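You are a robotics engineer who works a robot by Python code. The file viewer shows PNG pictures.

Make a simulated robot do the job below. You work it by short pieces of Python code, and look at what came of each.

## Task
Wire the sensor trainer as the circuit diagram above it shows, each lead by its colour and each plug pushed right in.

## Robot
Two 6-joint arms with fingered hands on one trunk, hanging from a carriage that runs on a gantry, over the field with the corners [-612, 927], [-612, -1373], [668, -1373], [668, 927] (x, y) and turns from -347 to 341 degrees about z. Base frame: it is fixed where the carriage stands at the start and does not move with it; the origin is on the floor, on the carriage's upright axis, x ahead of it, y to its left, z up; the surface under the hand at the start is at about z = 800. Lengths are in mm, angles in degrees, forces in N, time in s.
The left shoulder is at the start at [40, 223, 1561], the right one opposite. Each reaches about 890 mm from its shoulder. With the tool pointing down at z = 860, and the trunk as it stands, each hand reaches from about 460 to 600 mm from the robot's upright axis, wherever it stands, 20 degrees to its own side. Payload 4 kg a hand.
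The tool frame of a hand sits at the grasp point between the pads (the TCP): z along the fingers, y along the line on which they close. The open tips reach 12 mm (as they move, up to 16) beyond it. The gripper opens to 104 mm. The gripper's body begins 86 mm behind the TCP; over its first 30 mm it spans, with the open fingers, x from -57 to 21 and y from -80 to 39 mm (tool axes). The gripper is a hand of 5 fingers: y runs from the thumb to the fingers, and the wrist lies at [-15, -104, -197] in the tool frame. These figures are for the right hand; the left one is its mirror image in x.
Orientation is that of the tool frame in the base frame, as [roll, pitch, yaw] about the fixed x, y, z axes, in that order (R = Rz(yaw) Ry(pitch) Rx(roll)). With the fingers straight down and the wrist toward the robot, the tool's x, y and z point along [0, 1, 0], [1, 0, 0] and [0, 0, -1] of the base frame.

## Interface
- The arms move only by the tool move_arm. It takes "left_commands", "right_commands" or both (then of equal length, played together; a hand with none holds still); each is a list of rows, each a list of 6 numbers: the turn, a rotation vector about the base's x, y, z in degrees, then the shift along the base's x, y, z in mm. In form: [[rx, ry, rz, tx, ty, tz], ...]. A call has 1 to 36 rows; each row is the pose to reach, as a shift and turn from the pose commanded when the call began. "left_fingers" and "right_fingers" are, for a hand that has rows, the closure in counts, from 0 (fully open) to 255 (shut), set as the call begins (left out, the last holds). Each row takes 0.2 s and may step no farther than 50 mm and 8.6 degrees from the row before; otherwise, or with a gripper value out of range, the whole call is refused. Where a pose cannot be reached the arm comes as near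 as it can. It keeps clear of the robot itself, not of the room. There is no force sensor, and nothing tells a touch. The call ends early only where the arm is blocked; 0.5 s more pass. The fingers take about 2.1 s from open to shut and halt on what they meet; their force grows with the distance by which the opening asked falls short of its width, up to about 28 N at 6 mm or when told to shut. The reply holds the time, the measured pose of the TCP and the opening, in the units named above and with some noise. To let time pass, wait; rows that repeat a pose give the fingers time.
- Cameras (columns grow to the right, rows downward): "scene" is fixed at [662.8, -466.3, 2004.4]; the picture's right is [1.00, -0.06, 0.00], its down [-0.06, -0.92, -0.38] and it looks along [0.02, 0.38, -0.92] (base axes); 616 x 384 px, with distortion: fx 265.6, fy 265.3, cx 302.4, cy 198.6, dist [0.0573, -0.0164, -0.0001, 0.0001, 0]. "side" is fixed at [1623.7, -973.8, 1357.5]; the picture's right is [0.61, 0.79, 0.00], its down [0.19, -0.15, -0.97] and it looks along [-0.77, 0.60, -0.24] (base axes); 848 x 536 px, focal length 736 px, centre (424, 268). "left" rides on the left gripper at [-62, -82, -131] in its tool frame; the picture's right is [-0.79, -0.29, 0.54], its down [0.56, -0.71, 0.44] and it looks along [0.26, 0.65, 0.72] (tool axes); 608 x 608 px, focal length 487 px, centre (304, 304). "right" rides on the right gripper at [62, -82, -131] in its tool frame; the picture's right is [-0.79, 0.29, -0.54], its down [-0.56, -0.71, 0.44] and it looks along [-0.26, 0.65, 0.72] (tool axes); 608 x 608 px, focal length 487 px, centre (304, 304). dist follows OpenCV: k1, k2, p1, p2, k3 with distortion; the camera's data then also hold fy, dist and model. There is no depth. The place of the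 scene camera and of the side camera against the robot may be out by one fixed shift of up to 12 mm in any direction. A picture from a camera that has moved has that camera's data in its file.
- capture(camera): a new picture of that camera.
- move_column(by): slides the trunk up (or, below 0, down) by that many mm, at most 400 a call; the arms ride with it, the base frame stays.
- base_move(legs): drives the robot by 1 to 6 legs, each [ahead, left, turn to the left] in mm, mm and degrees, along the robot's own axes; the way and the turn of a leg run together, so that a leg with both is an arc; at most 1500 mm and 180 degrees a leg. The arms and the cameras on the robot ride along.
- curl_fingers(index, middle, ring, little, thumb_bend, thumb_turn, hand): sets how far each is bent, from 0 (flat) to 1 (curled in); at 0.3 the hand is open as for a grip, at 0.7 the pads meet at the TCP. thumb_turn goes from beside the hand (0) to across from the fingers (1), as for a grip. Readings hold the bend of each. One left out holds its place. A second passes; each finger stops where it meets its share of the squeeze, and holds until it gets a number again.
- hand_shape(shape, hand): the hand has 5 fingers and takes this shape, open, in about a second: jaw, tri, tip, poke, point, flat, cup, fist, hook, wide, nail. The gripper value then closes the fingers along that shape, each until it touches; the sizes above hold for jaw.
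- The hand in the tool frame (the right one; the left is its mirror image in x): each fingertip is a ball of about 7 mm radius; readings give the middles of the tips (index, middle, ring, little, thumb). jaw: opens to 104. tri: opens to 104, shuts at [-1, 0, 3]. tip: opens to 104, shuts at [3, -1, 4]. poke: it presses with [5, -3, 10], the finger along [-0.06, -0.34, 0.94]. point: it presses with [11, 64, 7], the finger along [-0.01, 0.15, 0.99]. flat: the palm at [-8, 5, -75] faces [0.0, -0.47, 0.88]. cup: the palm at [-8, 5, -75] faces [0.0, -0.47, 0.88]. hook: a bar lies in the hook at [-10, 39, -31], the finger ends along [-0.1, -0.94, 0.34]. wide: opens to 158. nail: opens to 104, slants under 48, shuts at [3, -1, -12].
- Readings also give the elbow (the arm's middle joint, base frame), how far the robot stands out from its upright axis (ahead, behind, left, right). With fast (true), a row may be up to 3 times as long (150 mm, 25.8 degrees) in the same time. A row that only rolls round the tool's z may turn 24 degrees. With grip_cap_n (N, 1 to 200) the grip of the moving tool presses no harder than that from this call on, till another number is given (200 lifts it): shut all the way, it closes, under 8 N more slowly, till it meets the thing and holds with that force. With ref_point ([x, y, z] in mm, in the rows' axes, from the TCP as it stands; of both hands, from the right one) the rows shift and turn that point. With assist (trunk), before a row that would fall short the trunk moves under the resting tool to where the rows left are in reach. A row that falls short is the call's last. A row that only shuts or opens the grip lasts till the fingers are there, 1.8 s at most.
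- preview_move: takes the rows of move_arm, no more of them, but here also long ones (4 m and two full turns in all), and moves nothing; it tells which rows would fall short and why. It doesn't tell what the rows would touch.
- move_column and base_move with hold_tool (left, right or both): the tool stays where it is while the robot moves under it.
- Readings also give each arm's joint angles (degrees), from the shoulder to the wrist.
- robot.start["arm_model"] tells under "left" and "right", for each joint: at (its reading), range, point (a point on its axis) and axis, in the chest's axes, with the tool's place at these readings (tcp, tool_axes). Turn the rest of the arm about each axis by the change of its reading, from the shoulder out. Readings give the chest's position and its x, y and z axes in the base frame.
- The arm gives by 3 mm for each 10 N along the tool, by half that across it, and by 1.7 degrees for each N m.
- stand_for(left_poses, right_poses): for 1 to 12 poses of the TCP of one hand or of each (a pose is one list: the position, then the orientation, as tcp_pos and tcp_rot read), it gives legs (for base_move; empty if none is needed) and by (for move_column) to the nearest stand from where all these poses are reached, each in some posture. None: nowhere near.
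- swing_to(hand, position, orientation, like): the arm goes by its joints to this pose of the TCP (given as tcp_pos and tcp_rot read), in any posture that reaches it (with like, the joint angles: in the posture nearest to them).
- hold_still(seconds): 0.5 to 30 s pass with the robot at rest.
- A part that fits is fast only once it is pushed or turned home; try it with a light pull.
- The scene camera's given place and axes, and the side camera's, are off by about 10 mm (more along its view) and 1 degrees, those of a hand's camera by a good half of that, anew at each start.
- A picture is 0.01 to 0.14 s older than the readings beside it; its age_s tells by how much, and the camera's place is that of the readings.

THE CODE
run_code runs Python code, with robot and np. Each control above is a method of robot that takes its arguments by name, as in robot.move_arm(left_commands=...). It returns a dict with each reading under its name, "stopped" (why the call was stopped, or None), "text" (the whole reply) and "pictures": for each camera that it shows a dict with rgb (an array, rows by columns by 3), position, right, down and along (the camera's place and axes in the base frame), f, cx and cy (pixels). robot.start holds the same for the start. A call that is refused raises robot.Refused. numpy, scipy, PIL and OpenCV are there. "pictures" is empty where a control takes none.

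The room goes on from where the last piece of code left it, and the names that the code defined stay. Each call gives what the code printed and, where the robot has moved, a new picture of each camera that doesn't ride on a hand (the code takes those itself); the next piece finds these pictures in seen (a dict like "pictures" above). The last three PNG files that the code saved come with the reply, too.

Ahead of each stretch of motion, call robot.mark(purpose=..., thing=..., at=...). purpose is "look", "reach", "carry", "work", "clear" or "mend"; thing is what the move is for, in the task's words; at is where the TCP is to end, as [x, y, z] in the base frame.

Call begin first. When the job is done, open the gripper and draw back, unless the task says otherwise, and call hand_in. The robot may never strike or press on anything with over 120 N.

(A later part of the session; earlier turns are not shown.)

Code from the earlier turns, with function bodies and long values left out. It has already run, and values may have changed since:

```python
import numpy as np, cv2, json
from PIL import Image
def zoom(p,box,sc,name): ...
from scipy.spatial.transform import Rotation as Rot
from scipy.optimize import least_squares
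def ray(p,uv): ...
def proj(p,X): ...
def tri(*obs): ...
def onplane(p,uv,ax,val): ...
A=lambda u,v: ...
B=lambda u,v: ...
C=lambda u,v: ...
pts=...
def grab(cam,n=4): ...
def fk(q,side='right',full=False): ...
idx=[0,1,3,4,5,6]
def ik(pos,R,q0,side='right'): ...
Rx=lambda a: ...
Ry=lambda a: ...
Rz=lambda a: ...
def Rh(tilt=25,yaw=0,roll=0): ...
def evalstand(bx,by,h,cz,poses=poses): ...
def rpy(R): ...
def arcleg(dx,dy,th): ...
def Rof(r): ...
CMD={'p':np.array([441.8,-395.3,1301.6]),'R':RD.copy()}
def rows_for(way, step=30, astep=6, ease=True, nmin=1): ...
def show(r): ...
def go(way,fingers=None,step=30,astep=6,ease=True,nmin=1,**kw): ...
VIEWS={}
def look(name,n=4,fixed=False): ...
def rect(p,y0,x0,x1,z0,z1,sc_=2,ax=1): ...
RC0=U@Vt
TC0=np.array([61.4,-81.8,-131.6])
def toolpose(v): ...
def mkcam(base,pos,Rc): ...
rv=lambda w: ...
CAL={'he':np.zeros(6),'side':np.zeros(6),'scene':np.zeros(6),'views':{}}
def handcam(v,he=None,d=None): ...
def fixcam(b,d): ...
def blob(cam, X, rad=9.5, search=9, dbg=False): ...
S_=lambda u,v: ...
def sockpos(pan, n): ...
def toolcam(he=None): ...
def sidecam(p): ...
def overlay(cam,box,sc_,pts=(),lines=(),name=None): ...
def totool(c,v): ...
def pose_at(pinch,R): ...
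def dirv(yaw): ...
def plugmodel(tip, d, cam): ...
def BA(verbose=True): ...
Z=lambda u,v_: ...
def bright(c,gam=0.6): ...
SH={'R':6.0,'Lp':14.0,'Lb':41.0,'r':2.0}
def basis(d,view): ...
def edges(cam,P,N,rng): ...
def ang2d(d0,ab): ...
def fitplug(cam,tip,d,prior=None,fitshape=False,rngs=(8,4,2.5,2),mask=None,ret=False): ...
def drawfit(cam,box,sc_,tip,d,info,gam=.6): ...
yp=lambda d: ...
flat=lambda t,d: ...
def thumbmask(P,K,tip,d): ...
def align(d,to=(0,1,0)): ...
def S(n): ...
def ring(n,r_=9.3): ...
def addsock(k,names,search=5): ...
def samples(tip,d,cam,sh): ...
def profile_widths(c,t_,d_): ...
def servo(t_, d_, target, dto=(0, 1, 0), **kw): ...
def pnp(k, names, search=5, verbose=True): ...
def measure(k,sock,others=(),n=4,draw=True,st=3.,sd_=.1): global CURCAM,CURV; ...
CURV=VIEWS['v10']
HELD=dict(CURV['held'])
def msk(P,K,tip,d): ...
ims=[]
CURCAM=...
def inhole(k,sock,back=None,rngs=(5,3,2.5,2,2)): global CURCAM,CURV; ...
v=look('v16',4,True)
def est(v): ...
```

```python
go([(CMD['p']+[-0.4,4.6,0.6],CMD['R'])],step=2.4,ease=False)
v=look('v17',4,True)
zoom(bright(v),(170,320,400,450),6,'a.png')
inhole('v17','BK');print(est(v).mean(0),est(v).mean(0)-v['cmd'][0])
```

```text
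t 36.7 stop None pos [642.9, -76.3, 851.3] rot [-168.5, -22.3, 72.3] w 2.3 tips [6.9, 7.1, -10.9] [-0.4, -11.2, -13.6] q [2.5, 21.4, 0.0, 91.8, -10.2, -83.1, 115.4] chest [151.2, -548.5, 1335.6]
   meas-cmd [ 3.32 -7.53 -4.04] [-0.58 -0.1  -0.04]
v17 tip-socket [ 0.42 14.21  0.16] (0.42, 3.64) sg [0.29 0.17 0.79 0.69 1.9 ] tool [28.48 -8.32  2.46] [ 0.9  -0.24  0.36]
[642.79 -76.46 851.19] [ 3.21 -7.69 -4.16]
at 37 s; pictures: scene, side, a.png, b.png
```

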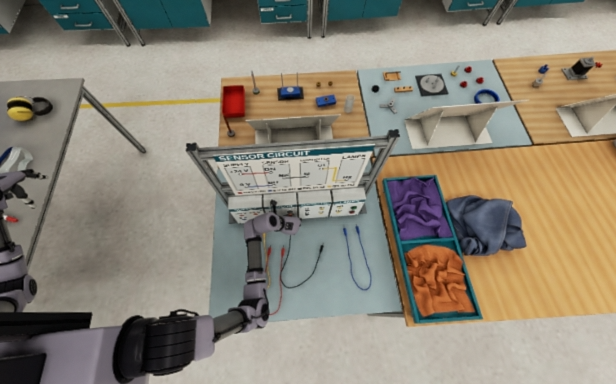

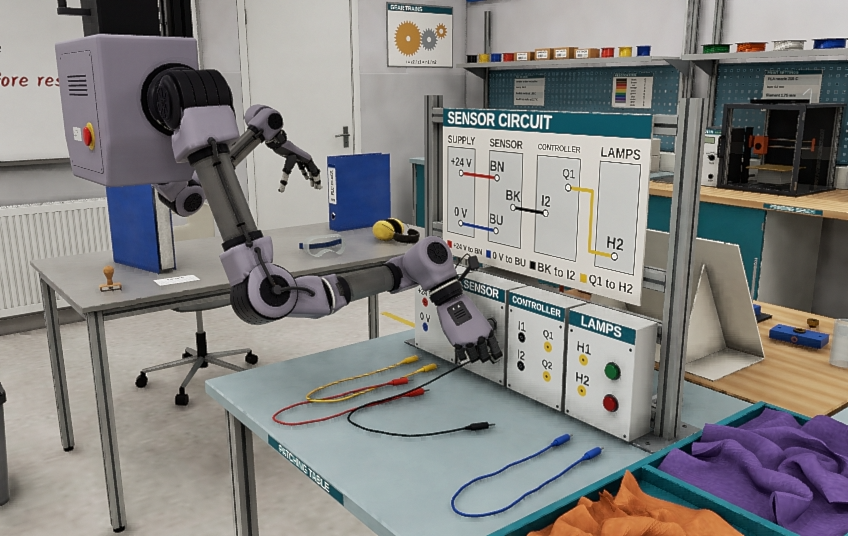

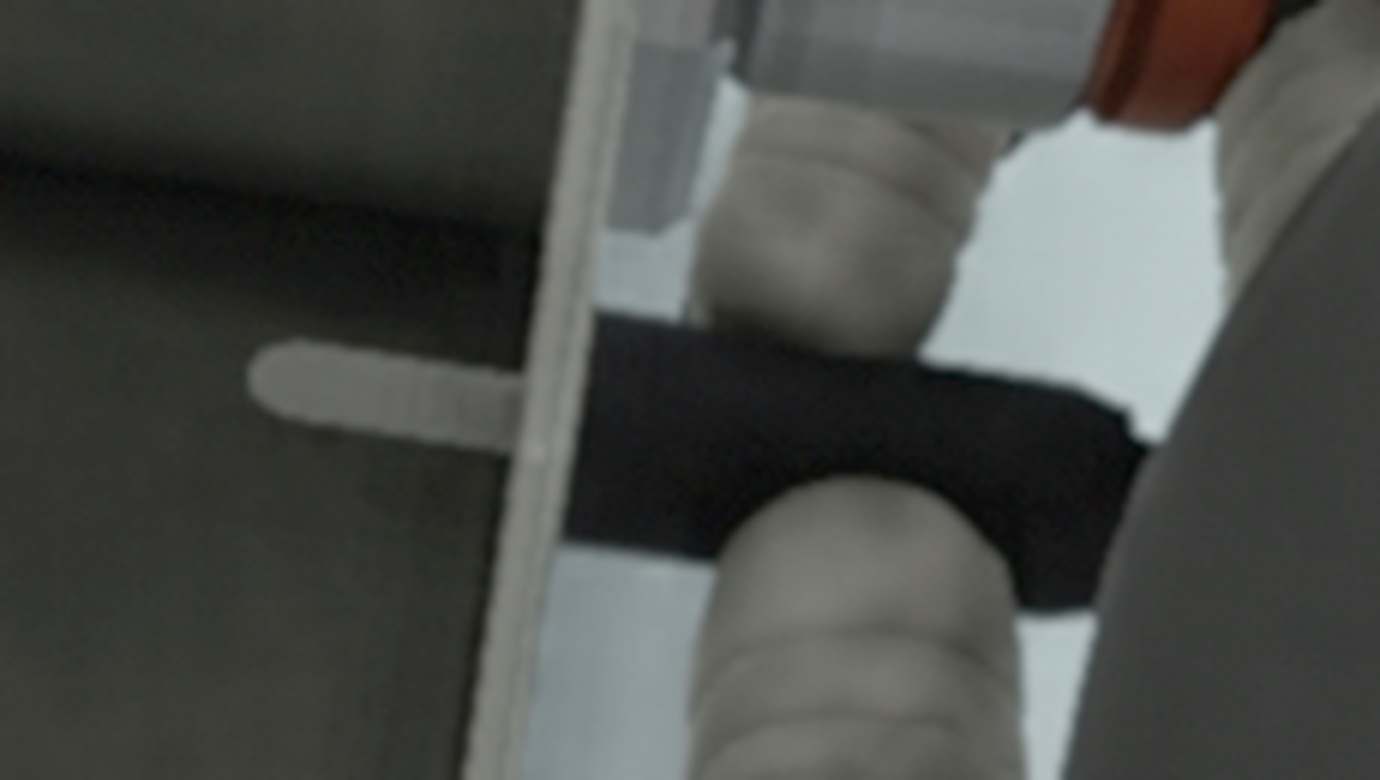

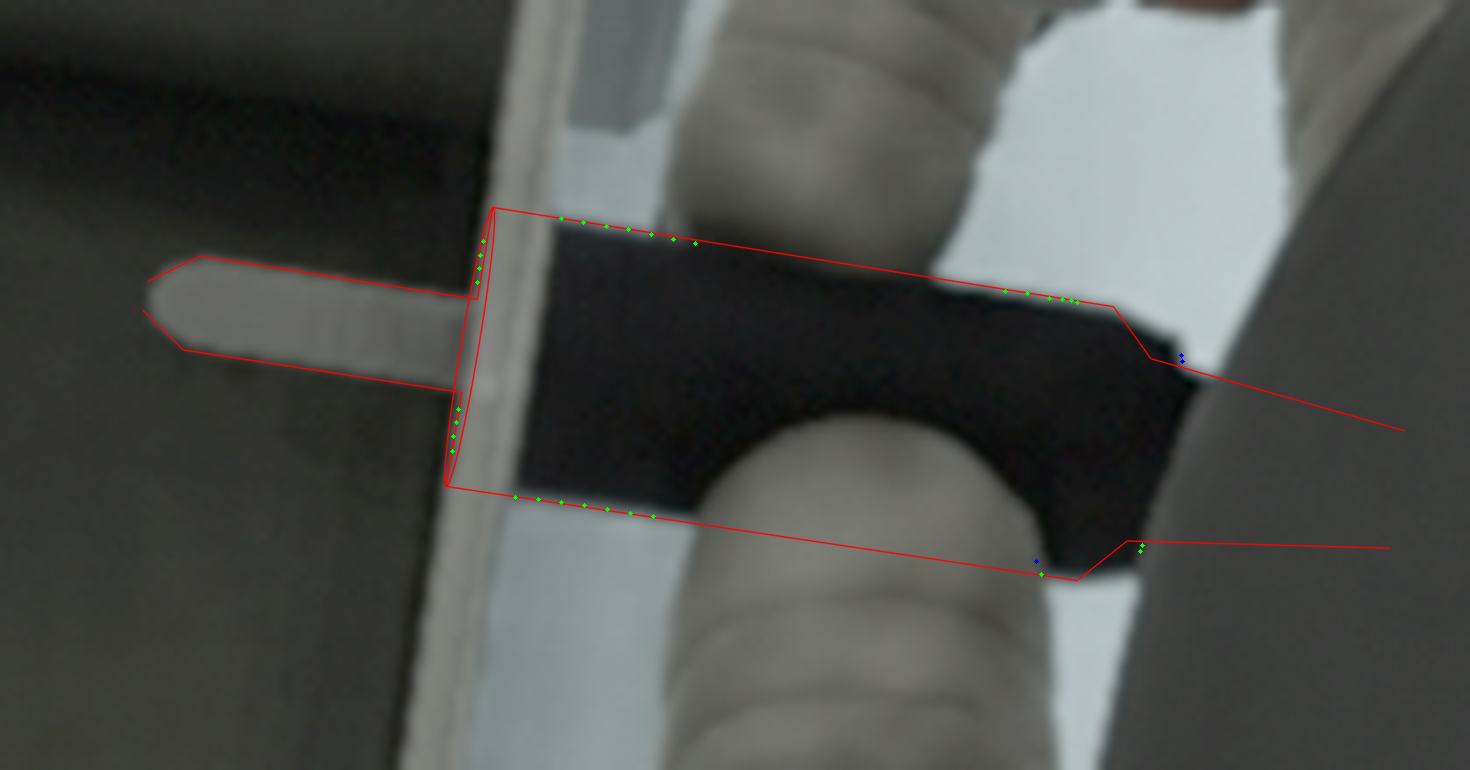

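```python
go([(CMD['p']+[-0.3,2.0,0.4],CMD['R'])],step=2.4,ease=False)
v=look('v18',3);print(est(v).mean(0),est(v).mean(0)-v['cmd'][0])
a=overlay(bright(v),(190,340,370,440),7)
# unload: command back to where the hand actually is, 1.5 mm further out = light pull
act=est(v).mean(0)
go([(np.array([643.4,act[1]-2.6,851.8]),CMD['R'])],step=4,ease=False)
v=look('v19',3);print(est(v).mean(0),est(v).mean(0)-v['cmd'][0])
b=overlay(bright(v),(190,340,370,440),7)
Image.fromarray(np.vstack([a,b])).save('a.png')
```

```text
t 37.1 stop None pos [642.8, -76.2, 851.1] rot [-168.5, -22.3, 72.3] w 2.3 tips [6.9, 7.1, -10.9] [-0.4, -11.2, -13.6] q [2.7, 21.2, 0.0, 91.6, -10.4, -83.1, 115.3] chest [151.5, -549.6, 1336.3]
   meas-cmd [ 3.52 -9.43 -4.64] [-0.58 -0.1  -0.04]
[642.59 -76.57 851.15] [ 3.31 -9.8  -4.59]
t 38.1 stop None pos [641.4, -78.2, 850.0] rot [-168.2, -22.9, 72.5] w 1.7 tips [6.9, 7.1, -10.9] [-0.1, -13.3, -13.2] q [1.1, 22.0, 0.0, 92.8, -9.6, -82.3, 116.0] chest [150.8, -545.3, 1336.4]
   meas-cmd [-2.    0.97 -1.8 ] [ 0.08 -0.01  0.27]
[642.22 -77.68 850.81] [-1.18  1.49 -0.99]
at 38 s; pictures: scene, side, a.png
```

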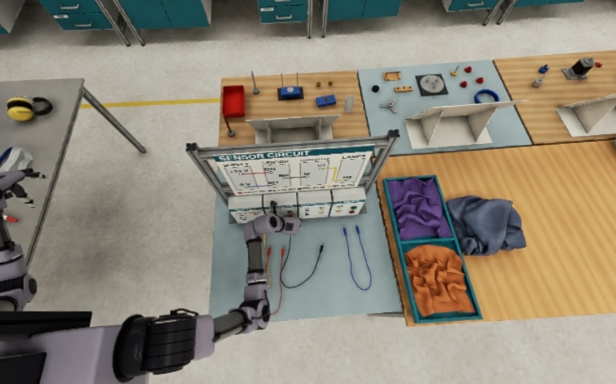

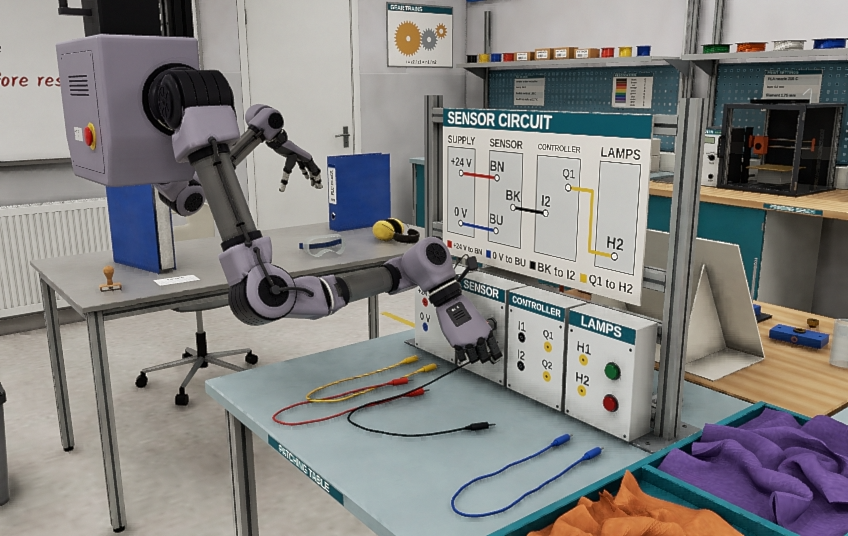

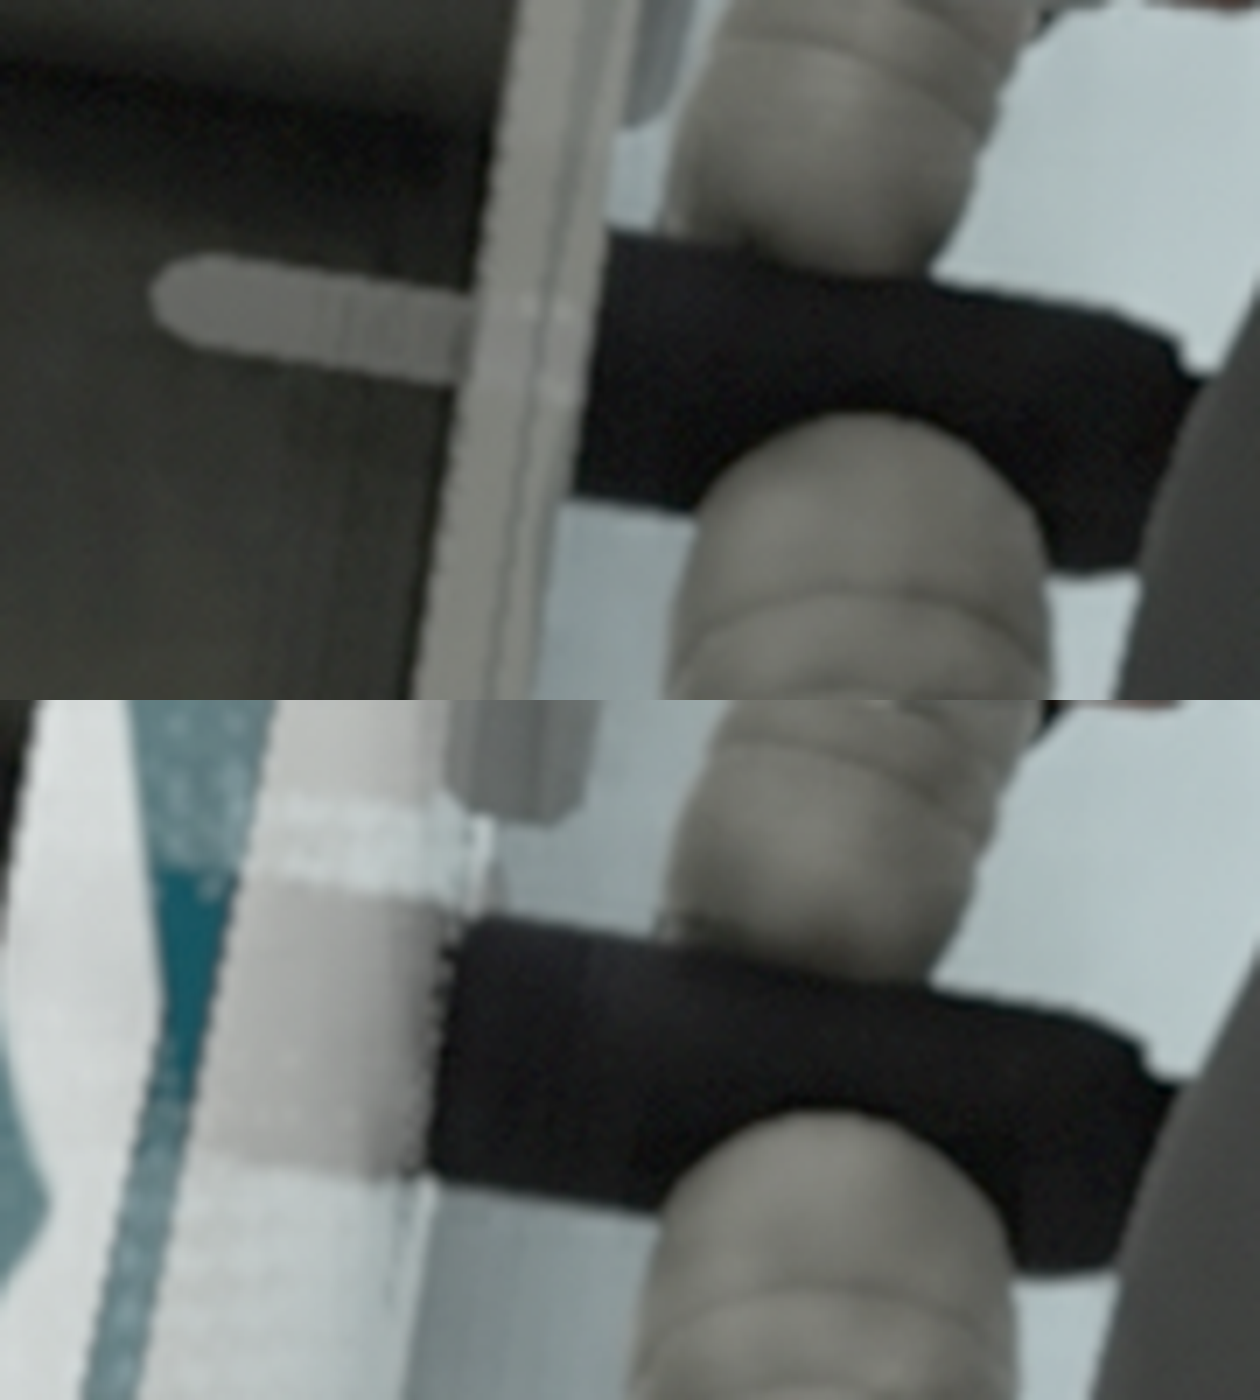

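```python
# calibrate the scene camera on the sockets/plug tips now known
SC0=VIEWS['v0']['scene']
scobs={'24V':B(309,477),'5V':B(376,469),'0V':B(322,495),'BN':B(467,464),'BU':B(476,484),'I1':B(635,453),'I2':B(637,472),'Q1':B(708,446),'Q2':B(705,465),'H1':B(798,440),'H2':B(791,460)}
Wp=[S(n) for n in scobs]+[CAL['tips'][n]-29*dirv(y_) for n,y_ in(('y1',0),('y2',0),('r1',-13),('r2',-8),('k1',-20.5),('k2',-20),('b1',4),('b2',4))]
Up=list(scobs.values())+[pts[n][1] for n in('y1','y2','r1','r2','k1','k2','b1','b2')]
sol=least_squares(lambda x:np.r_[(proj(fixcam(SC0,x),np.array(Wp))-np.array(Up)).ravel()/.4,x[:3]/12,x[3:]/1],np.zeros(6),loss='soft_l1');CAL['scene']=sol.x;print(sol.x,np.abs(sol.fun[:-6]).mean()*.4)
def gridrect(cam,x0,x1,y0,y1,k=6,z=806.1,stepg=20,gam=.8):
    im=rect(bright(cam,gam),z,x0,x1,y0,y1,k,ax=2).copy()
    for x in range(int(np.ceil(x0/stepg)*stepg),int(x1),stepg):
        for y in range(int(np.ceil(y0/stepg)*stepg),int(y1),stepg):
            cv2.drawMarker(im,(int((x-x0)*k),int((y1-y)*k)),(255,0,255),cv2.MARKER_CROSS,7,1)
        cv2.putText(im,str(x),(int((x-x0)*k)-14,12),0,.42,(255,255,255),1)
    for y in range(int(np.ceil(y0/stepg)*stepg),int(y1),stepg): cv2.putText(im,str(y),(0,int((y1-y)*k)+4),0,.42,(255,255,255),1)
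    return im
def fixedlook(x0,x1,y0,y1,k=5,name='a.png'):
    a=sidecam(grab('side',5));b=fixcam(grab('scene',5),CAL['scene'])
    Image.fromarray(np.hstack([gridrect(a,x0,x1,y0,y1,k),gridrect(b,x0,x1,y0,y1,k)])).save(name);return a,b
a,b=fixedlook(690,850,-290,-140)
```

```text
[4.68 0.55 9.79 0.18 0.25 0.94] 0.18478707550331377
at 38 s; pictures: a.png
```

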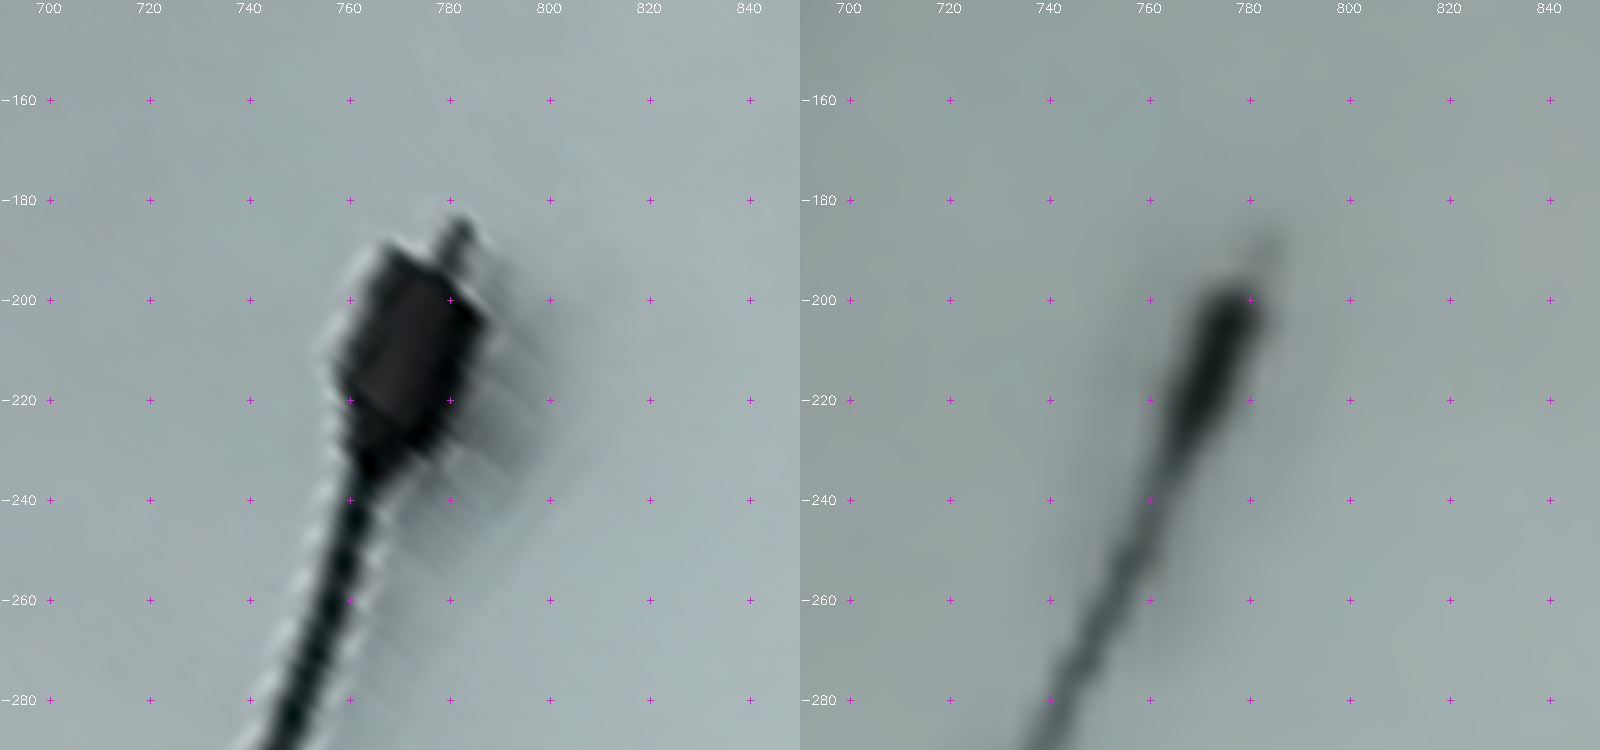

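```python
CH0=np.array([151.7,-546.3,1335.2]);CA0=Rz(91.12)
def jac(q):
    p0,R0=fk(q);J=[]
    for i in idx:
        q2=np.array(q,float);q2[i]+=.01;p1,R1=fk(q2)
        J.append(np.r_[(p1-p0),Rot.from_matrix(R1@R0.T).as_rotvec(degrees=True)]/.01)
    return np.array(J).T
for k in('v10','v11','v12','v13','v14','v15','v16','v17','v18','v19'):
    v=VIEWS[k];rd=v['read'];q=np.array(rd['right_joint angles'])
    qc,e=ik(CA0.T@(v['cmd'][0]-CH0),CA0.T@v['cmd'][1],q)
    CA=np.array(rd['chest axes']).T
    print(k,(q-qc)[idx],'chest',np.array(rd['chest position'])-CH0,Rot.from_matrix(CA@CA0.T).as_rotvec(degrees=True),rd['robot x, y, heading'])
J=jac(q);print('torque for -y force',(CA0@J[:3]).T@[0,-1,0]);print(CA0@J[:3])
```

```text
v10 [ 0.27 -0.33 -0.42 -0.45  0.04 -0.32] chest [ 0.2  0.1 -0.1] [ 0.  0. -0.] [151.0, -546.0, 91.2]
v11 [-0.12 -0.23 -0.32 -0.32  0.57  0.31] chest [ 0.2  0.2 -0.1] [ 0.01  0.   -0.  ] [151.0, -546.0, 91.2]
v12 [-0.16 -0.02 -0.11 -0.28  0.53  0.41] chest [ 0.2 -0.2 -0.1] [-0.02 -0.   -0.01] [151.0, -546.1, 91.2]
v13 [-0.23  0.   -0.23 -0.16  0.66  0.47] chest [-1.2 -0.8  0.4] [-0.04 -0.01 -0.01] [151.0, -546.1, 91.2]
v14 [-0.88  0.25  0.48  0.07  0.15  0.26] chest [-1.2 -2.1  1.1] [-0.12 -0.02 -0.03] [151.0, -546.2, 91.2]
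v15 [-0.59  0.28  0.02  0.09  0.21  0.25] chest [-1.  -1.8  1. ] [-0.11 -0.04 -0.01] [151.0, -546.0, 91.2]
v16 [-0.41  0.26 -0.28  0.05  0.32  0.15] chest [-0.4 -1.9  0.3] [-0.09 -0.04 -0.01] [151.0, -546.0, 91.2]
v17 [-0.7   0.39 -0.07  0.23  0.27  0.19] chest [-0.5 -2.2  0.4] [-0.1  -0.03 -0.01] [151.0, -546.1, 91.2]
v18 [-0.88  0.34  0.06  0.16  0.28  0.24] chest [-0.2 -3.3  1.1] [-0.14 -0.04 -0.02] [151.0, -546.1, 91.2]
v19 [-0.06 -0.07 -0.33 -0.09  0.59 -0.11] chest [-0.9  1.   1.2] [ 0.02 -0.01  0.03] [151.0, -545.9, 91.3]
torque for -y force [-8.47 -0.07 -3.63 -0.05 -3.66 -0.43]
[[-0.17  8.61 -2.54 -2.85 -0.67  0.38]
 [ 8.47  0.07  3.63  0.05  3.66  0.43]
 [ 7.29  4.85  6.19 -2.52  1.11  0.34]]
at 38 s; pictures: none, as the robot has not moved
```

```python
G=Rz(-12)@Ry(4)@Rh(25)
OFF=np.array([-1.0,0.4,-1.3])
def hoverpose(tip,yaw,z,back=35):
    g=np.array(tip,float)-back*dirv(yaw);return pose_at(np.array([g[0],g[1],z])-OFF,Rz(yaw)@G)
def release(label):
    robot.mark(purpose='clear',thing=label,at=[float(x) for x in CMD['p']+[0,-22,22]])
    go([(CMD['p']+[0,1.0,0],CMD['R'])],fingers=186,nmin=2)
release('black lead, plug in BK')
tip=np.array([783,-184,806.1]);yaw=-20.5
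w=hoverpose(tip,yaw,828)
robot.mark(purpose='reach',thing='black lead, second plug',at=[float(x) for x in hoverpose(tip,yaw,808)[0]])
p0=CMD['p'].copy();R0_=CMD['R']
go([(p0+[1,-14,16],R0_),(p0+[14,-42,30],R0_),(w[0]+[-25,15,35],w[1]),w],step=24)
def hovercheck(k,tip,yaw,box=(150,290,430,480)):
    v=look(k,4,True);v['name']=k;c=handcam(v)
    overlay(bright(c),box,5,[],[(l,(255,0,0)) for l in plugmodel(tip,dirv(yaw),c)],'a.png');print('est-cmd',est(v).mean(0)-v['cmd'][0]);return v,c
v,c=hovercheck('w1',tip,yaw)
zoom(v['side'],(440,300,560,400),9,'b.png')
```

```text
t 39.8 stop None pos [641.5, -77.8, 849.5] rot [-168.2, -22.9, 72.5] w 28.4 tips [7.5, 21.4, -12.1] [-0.1, -21.9, -12.4] q [1.2, 22.0, 0.0, 92.8, -9.7, -82.3, 115.9] chest [150.8, -545.7, 1336.4]
   meas-cmd [-1.9   0.37 -2.3 ] [ 0.08 -0.01  0.27]
t 42.6 stop None pos [770.8, -216.3, 815.3] rot [-175.4, -25.2, 55.5] w 28.3 tips [7.5, 21.4, -12.1] [-0.1, -21.9, -12.4] q [-17.7, 38.0, 0.0, 91.1, -3.3, -78.8, 144.0] chest [150.7, -545.6, 1336.4]
   meas-cmd [-1.5  -0.36 -1.15] [ 0.31 -0.01 -0.06]
est-cmd [-0.84  0.24 -0.17]
at 43 s; pictures: scene, side, a.png, b.png
```

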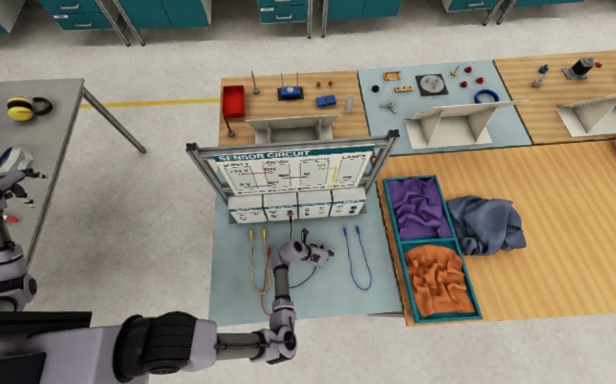

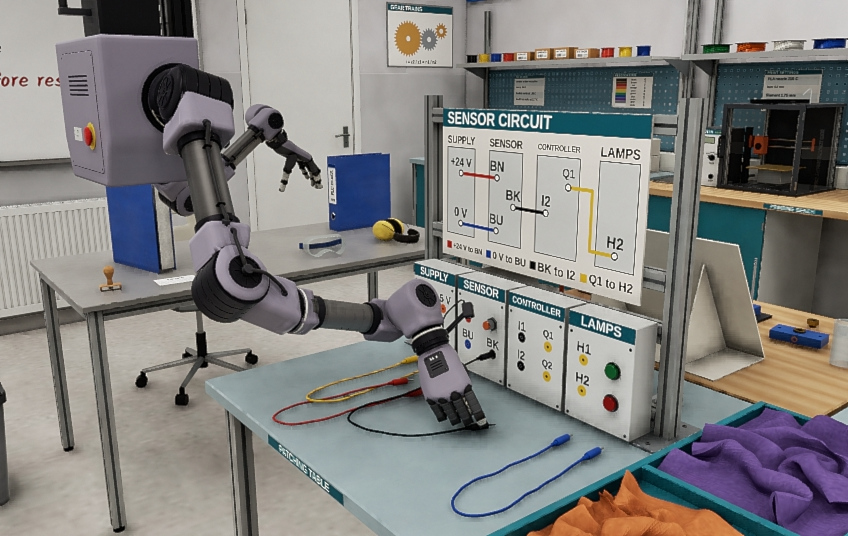

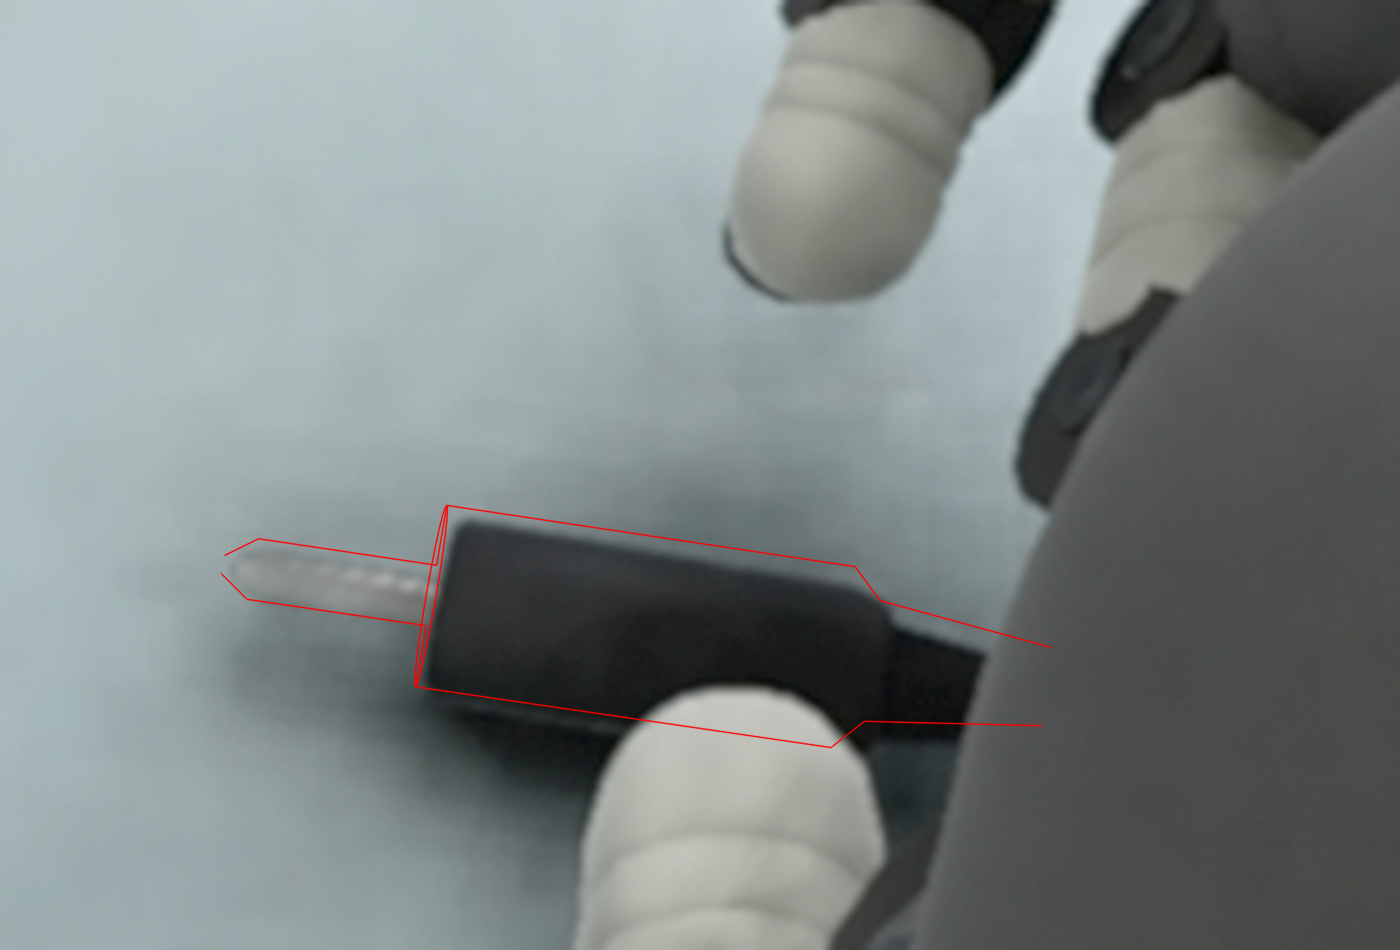

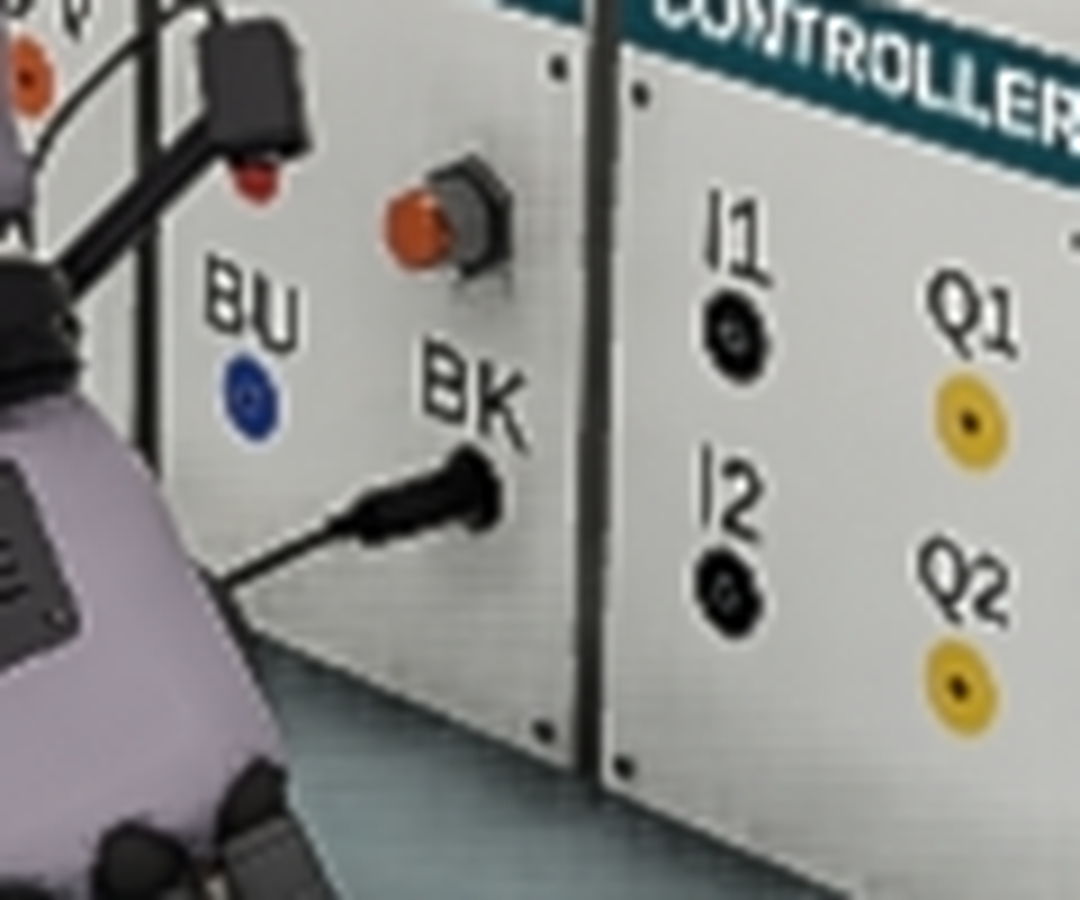

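```python
def fromzoom(c,tipz,rearz,box=(150,290),k=5,z=806.1):
    a=onplane(c,(box[0]+tipz[0]/k,box[1]+tipz[1]/k),2,z);b=onplane(c,(box[0]+rearz[0]/k,box[1]+rearz[1]/k),2,z)
    print('tip',a,'yaw',yp((a-b)/np.linalg.norm(a-b))[0],'len',np.linalg.norm(a-b));return a,yp((a-b)/np.linalg.norm(a-b))[0]
def descend(v,tip,yaw,back=35,side=1.5,z=807.7):
    # v: hover view; move by the measured offset so the pinch lands on the plug
    p,R=v['tp'];p=(2*p+est(v)[2])/3;off=p-v['cmd'][0];off=0.6*off+0.4*OFF
    g=np.array(tip,float)-back*dirv(yaw)+side*(Rz(yaw)@[1,0,0])
    w=pose_at(np.array([g[0],g[1],z])-off,Rz(yaw)@G)
    return go([w],step=9)
def pinch():
    return go([(CMD['p'],CMD['R'])],fingers=255,grip_cap_n=5,nmin=4,ease=False)
tip,yaw=fromzoom(c,(231,569),(880,672))
descend(v,tip,yaw)
v=look('w2',2);a=overlay(bright(handcam(v)),(170,300,400,480),3.5)
pinch()
v=look('w3',2);b=overlay(bright(handcam(v)),(170,300,400,480),3.5)
Image.fromarray(np.hstack([a,b])).save('a.png')
```

```text
tip [ 782.58 -184.47  806.1 ] yaw -21.14 len 43.99242689602287
t 43.6 stop None pos [771.0, -216.2, 796.2] rot [-175.6, -24.9, 55.2] w 29.2 tips [7.2, 19.7, -12.4] [1.1, -21.9, -12.4] q [-15.6, 35.1, 0.0, 86.5, -5.9, -76.2, 143.3] chest [150.9, -545.7, 1336.4]
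   meas-cmd [-1.83  0.52  0.73] [-0.03  0.01  0.2 ]
t 44.9 stop None pos [770.8, -215.9, 796.4] rot [-175.6, -24.9, 55.2] w 7.4 tips [7.4, 7.4, -11.6] [1.4, -14.7, -13.8] q [-15.6, 35.1, 0.0, 86.5, -5.8, -76.3, 143.3] chest [150.9, -545.6, 1336.4]
   meas-cmd [-2.03  0.82  0.93] [-0.03  0.01  0.2 ]
at 45 s; pictures: scene, side, a.png
```

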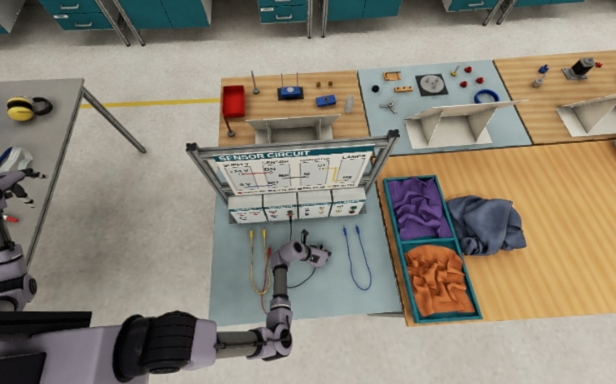

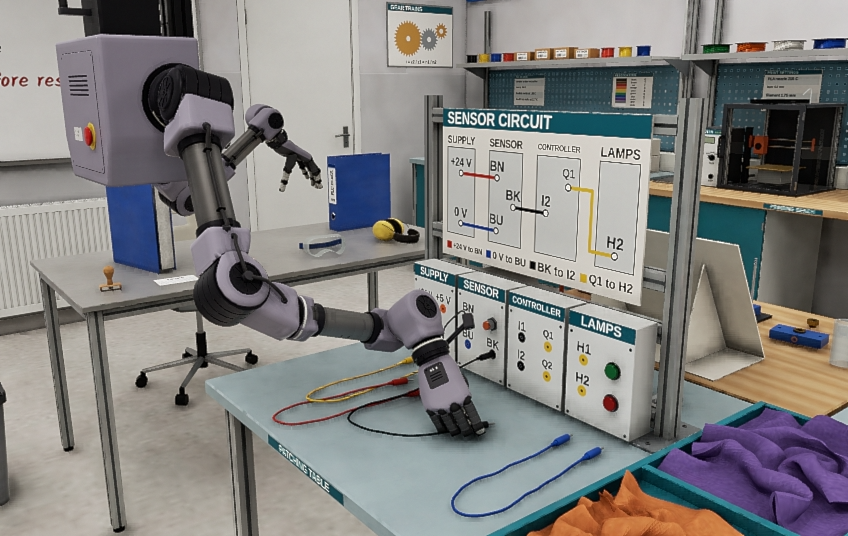

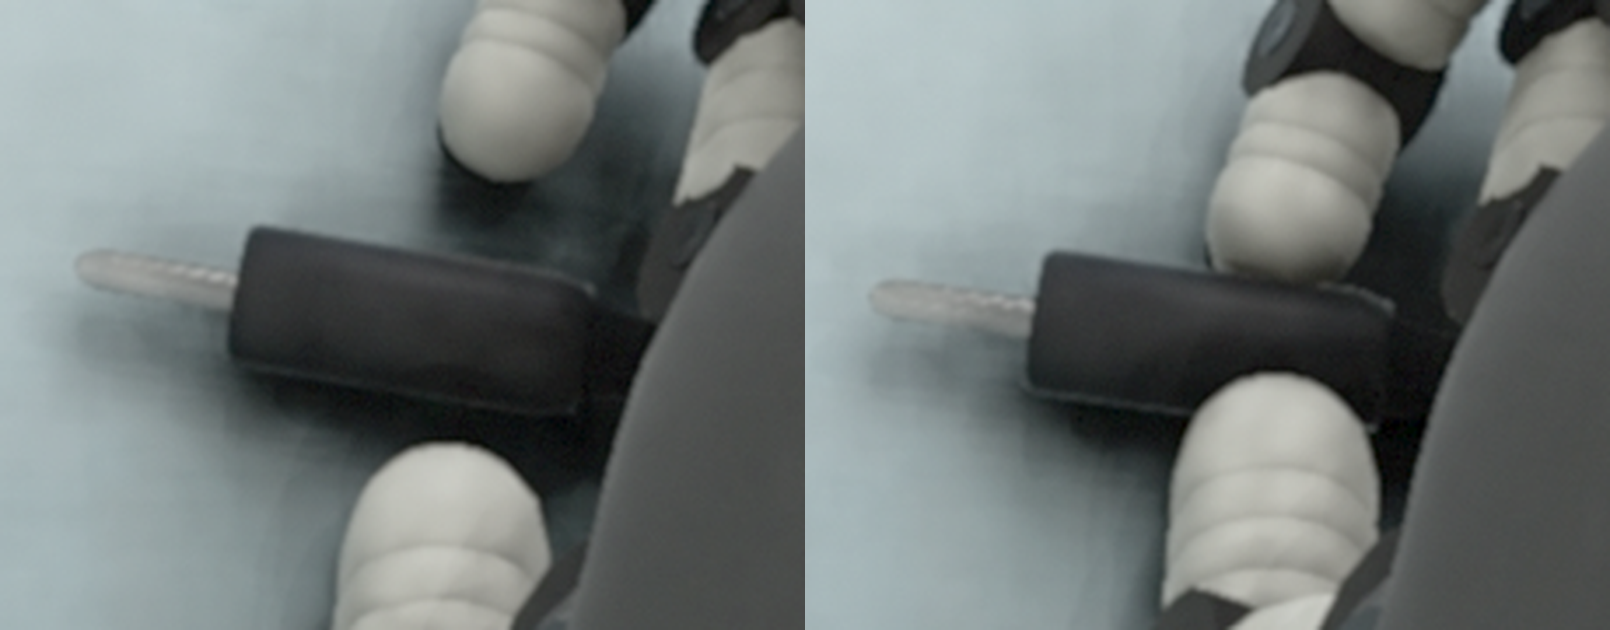

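```python
robot.mark(purpose='carry',thing='black lead, second plug to socket I2',at=[721,-112,850])
go([(CMD['p']+[0,0,16],CMD['R']),(CMD['p']+[-3,10,34],CMD['R'])],step=10,fingers=255,grip_cap_n=25)
HELD={'tip':np.array([33,-9.5,5.]),'d':np.array([.87,-.25,.42])};HELD['d']/=np.linalg.norm(HELD['d'])
def msk(P,K,tip,d):
    a=(tip-P)@d;uv=proj(CURCAM,P);ax=proj(CURCAM,tip-np.outer(a,d));low=uv[:,1]>ax[:,1]
    w=np.where((K==0)&((low&(uv[:,0]>277))|(~low&(uv[:,0]>283)&(uv[:,0]<331))),0,1.)
    w=w*np.where((K==4)&(low|(uv[:,0]<331)),0,1)
    return w*np.where(((K==1)|(K==3))&(P[:,1]>CAL['pan'][9]-2.2),0,1.)
t_,d_=measure('w4',None)
def sideview(v,t_,d_,name='b.png'):
    cs=sidecam(v['side']);us=proj(cs,t_).astype(int)
    overlay(cs,(us[0]-35,us[1]-15,us[0]+15,us[1]+15),24,[(np.array([t_,t_-7*d_,t_-14*d_]),(255,0,0))],[],name);return cs,np.array([us[0]-35,us[1]-15])
cs,o_=sideview(CURV,t_,d_)
```

```text
t 46.3 stop None pos [768.3, -207.5, 828.2] rot [-175.6, -24.9, 55.2] w 4.5 tips [5.9, 6.2, -12.5] [-1.1, -14.2, -13.4] q [-16.2, 38.3, 0.0, 92.5, -2.6, -81.7, 143.3] chest [150.9, -545.7, 1336.4]
   meas-cmd [-1.53 -0.78 -1.27] [-0.03  0.01  0.2 ]
plug [ 778.93 -176.61  837.96] (-28.55, -1.31) sg [0.58 0.42 1.48 1.4  2.95] tool {'tip': array([32.2 , -8.6 ,  4.78]), 'd': array([ 0.89, -0.08,  0.45])} prior [ 778.64 -175.44  838.16] (-18.48, 0.23)
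at 46 s; pictures: scene, side, a.png, b.png
```

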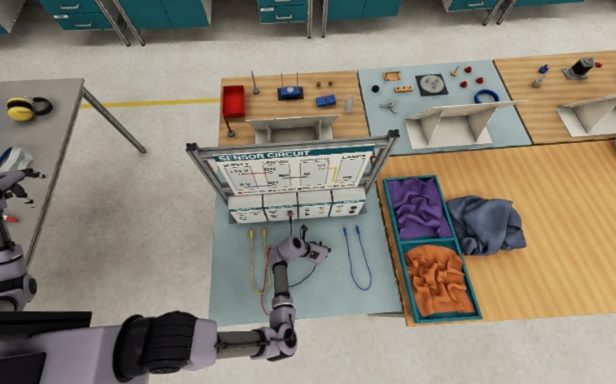

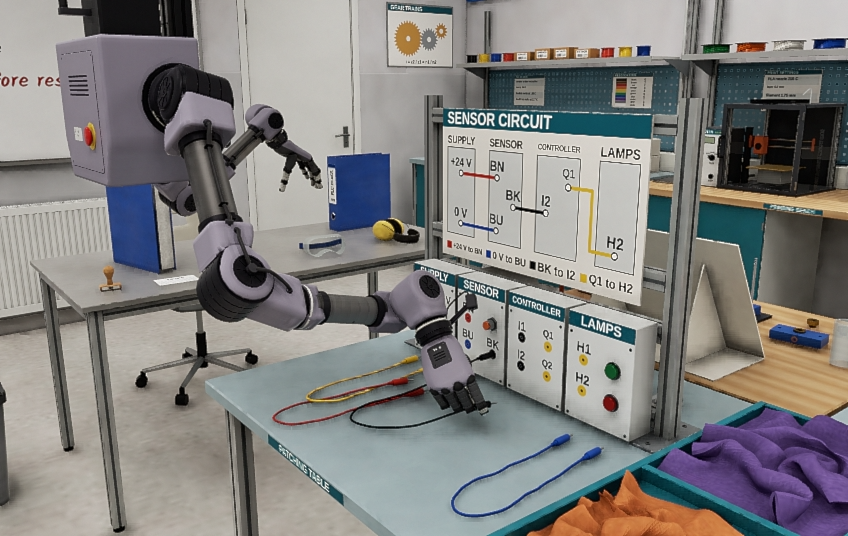

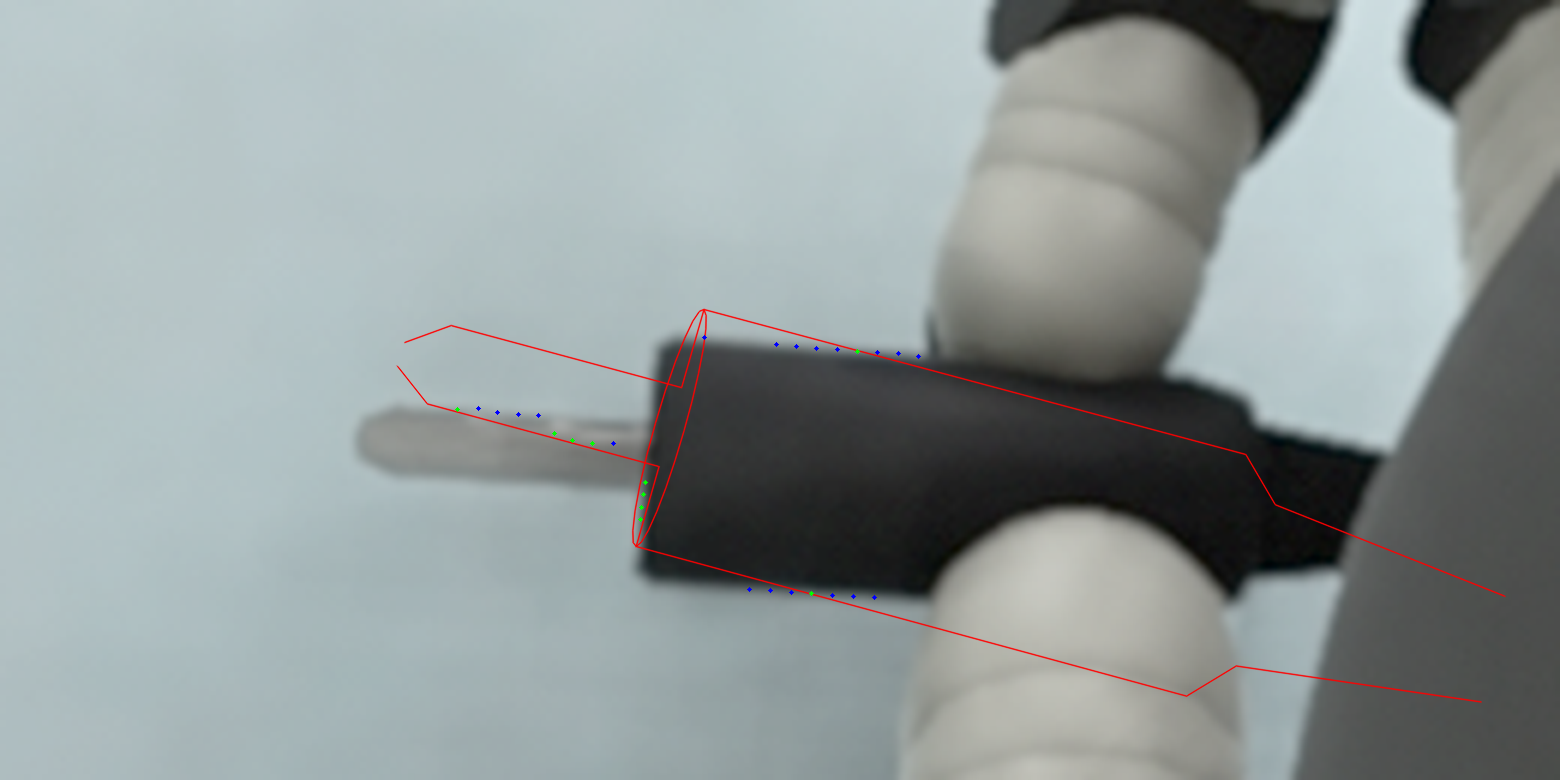

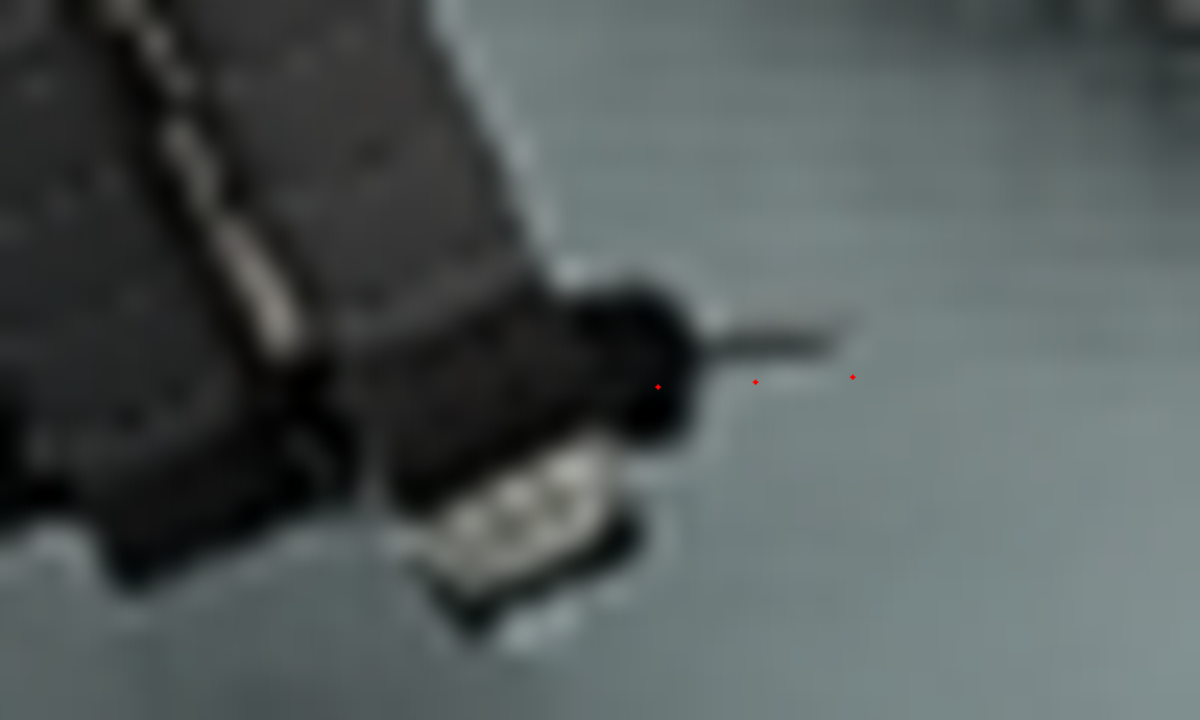

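```python
def coarse(c,t0,d0,rl=7,ra=6,rang=12):
    im=c['rgb'].astype(np.float32);gx=cv2.GaussianBlur(cv2.Sobel(im,-1,1,0)/8,(0,0),.8);gy=cv2.GaussianBlur(cv2.Sobel(im,-1,0,1)/8,(0,0),.8)
    n,m=basis(d0,t0-c['position']);best=(-1,)
    dl,da=np.meshgrid(np.arange(-rl,rl+.1,.4),np.arange(-ra,ra+.1,.4));dl=dl.ravel();da=da.ravel()
    for an in np.arange(-rang,rang+.1,1.5):
        d=np.cos(np.radians(an))*d0+np.sin(np.radians(an))*n;t=t0-20*d0+20*d
        P,N,K=samples(t,d,c,SH);w=msk(P,K,t,d)*np.choose(K,[1,.5,2,1.5,1]);uv=proj(c,P);nn=proj(c,P+.05*N)-uv;nn/=np.linalg.norm(nn,axis=1)[:,None]
        mid=t-20*d;el=proj(c,mid+n)-proj(c,mid);ea=proj(c,mid+d0)-proj(c,mid)
        Q=uv[None]+dl[:,None,None]*el+da[:,None,None]*ea
        iu=np.clip(Q[...,0].astype(int),0,607);iv=np.clip(Q[...,1].astype(int),0,607)
        g_=np.linalg.norm(gx[iv,iu]*nn[None,:,0,None]+gy[iv,iu]*nn[None,:,1,None],axis=2)
        sc_=(np.minimum(g_,25)*w).sum(1);i=sc_.argmax()
        if sc_[i]>best[0]: best=(sc_[i],t+dl[i]*n+da[i]*d0,d)
    return best[1],best[2]
def measure(k,sock,others=(),n=4,draw=True,st=3.,sd_=.1,crs=True):
    global CURCAM,CURV
    v=look(k,n,True) if k not in VIEWS else VIEWS[k];v['name']=k;CURV=v
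    c=pnp(k,[sock]+list(others)) if sock else handcam(v);CURCAM=c
    p,R=v['tp'];dv=CAL['views'].get(k,np.zeros(6));p=p+dv[:3];R=rv(dv[3:])@R
    t0=p+R@HELD['tip'];d0=R@HELD['d']
    t1,d1=coarse(c,t0,d0) if crs else (t0,d0)
    t_,d_,info=fitplug(c,t1,d1,lambda t,d:np.r_[(t-t1)/st,(d-d1)/sd_],mask=msk,rngs=(3,2.5,2,2))
    v['plug']=(t_,d_);v['held']={'tip':R.T@(t_-p),'d':R.T@d_};v['info']=info
    print('plug',t_,yp(d_),'sg',info['sg'],'tool',v['held'],'prior',t0,yp(d0))
    if sock: print('tip-socket',t_-S(sock))
    if draw:
        im=drawfit(c,(130,320,390,450),6,t_,d_,info)
        if sock:
            q=(((proj(c,ring(sock))-[130,320])*6-.5)*16).astype(np.int32);cv2.polylines(im,[q],False,(0,255,0),1,cv2.LINE_AA,4)
        Image.fromarray(im).save('a.png')
    return t_,d_
t_,d_=measure('w4',None)
print(tri((CURCAM,proj(CURCAM,t_)),(cs,o_+np.array([858,328])/24)))
cs,o_=sideview(CURV,t_,d_)
```

```text
plug [ 774.69 -173.81  838.37] (-15.81, 0.35) sg [0.12 0.04 0.25 0.23 0.42] tool {'tip': array([ 32.26, -13.7 ,   4.75]), 'd': array([ 0.86, -0.3 ,  0.42])} prior [ 778.64 -175.44  838.16] (-18.48, 0.23)
(array([ 774.84, -173.25,  839.1 ]), [0.7110878378976194, 0.7110878378976185])
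at 46 s; pictures: a.png, b.png
```

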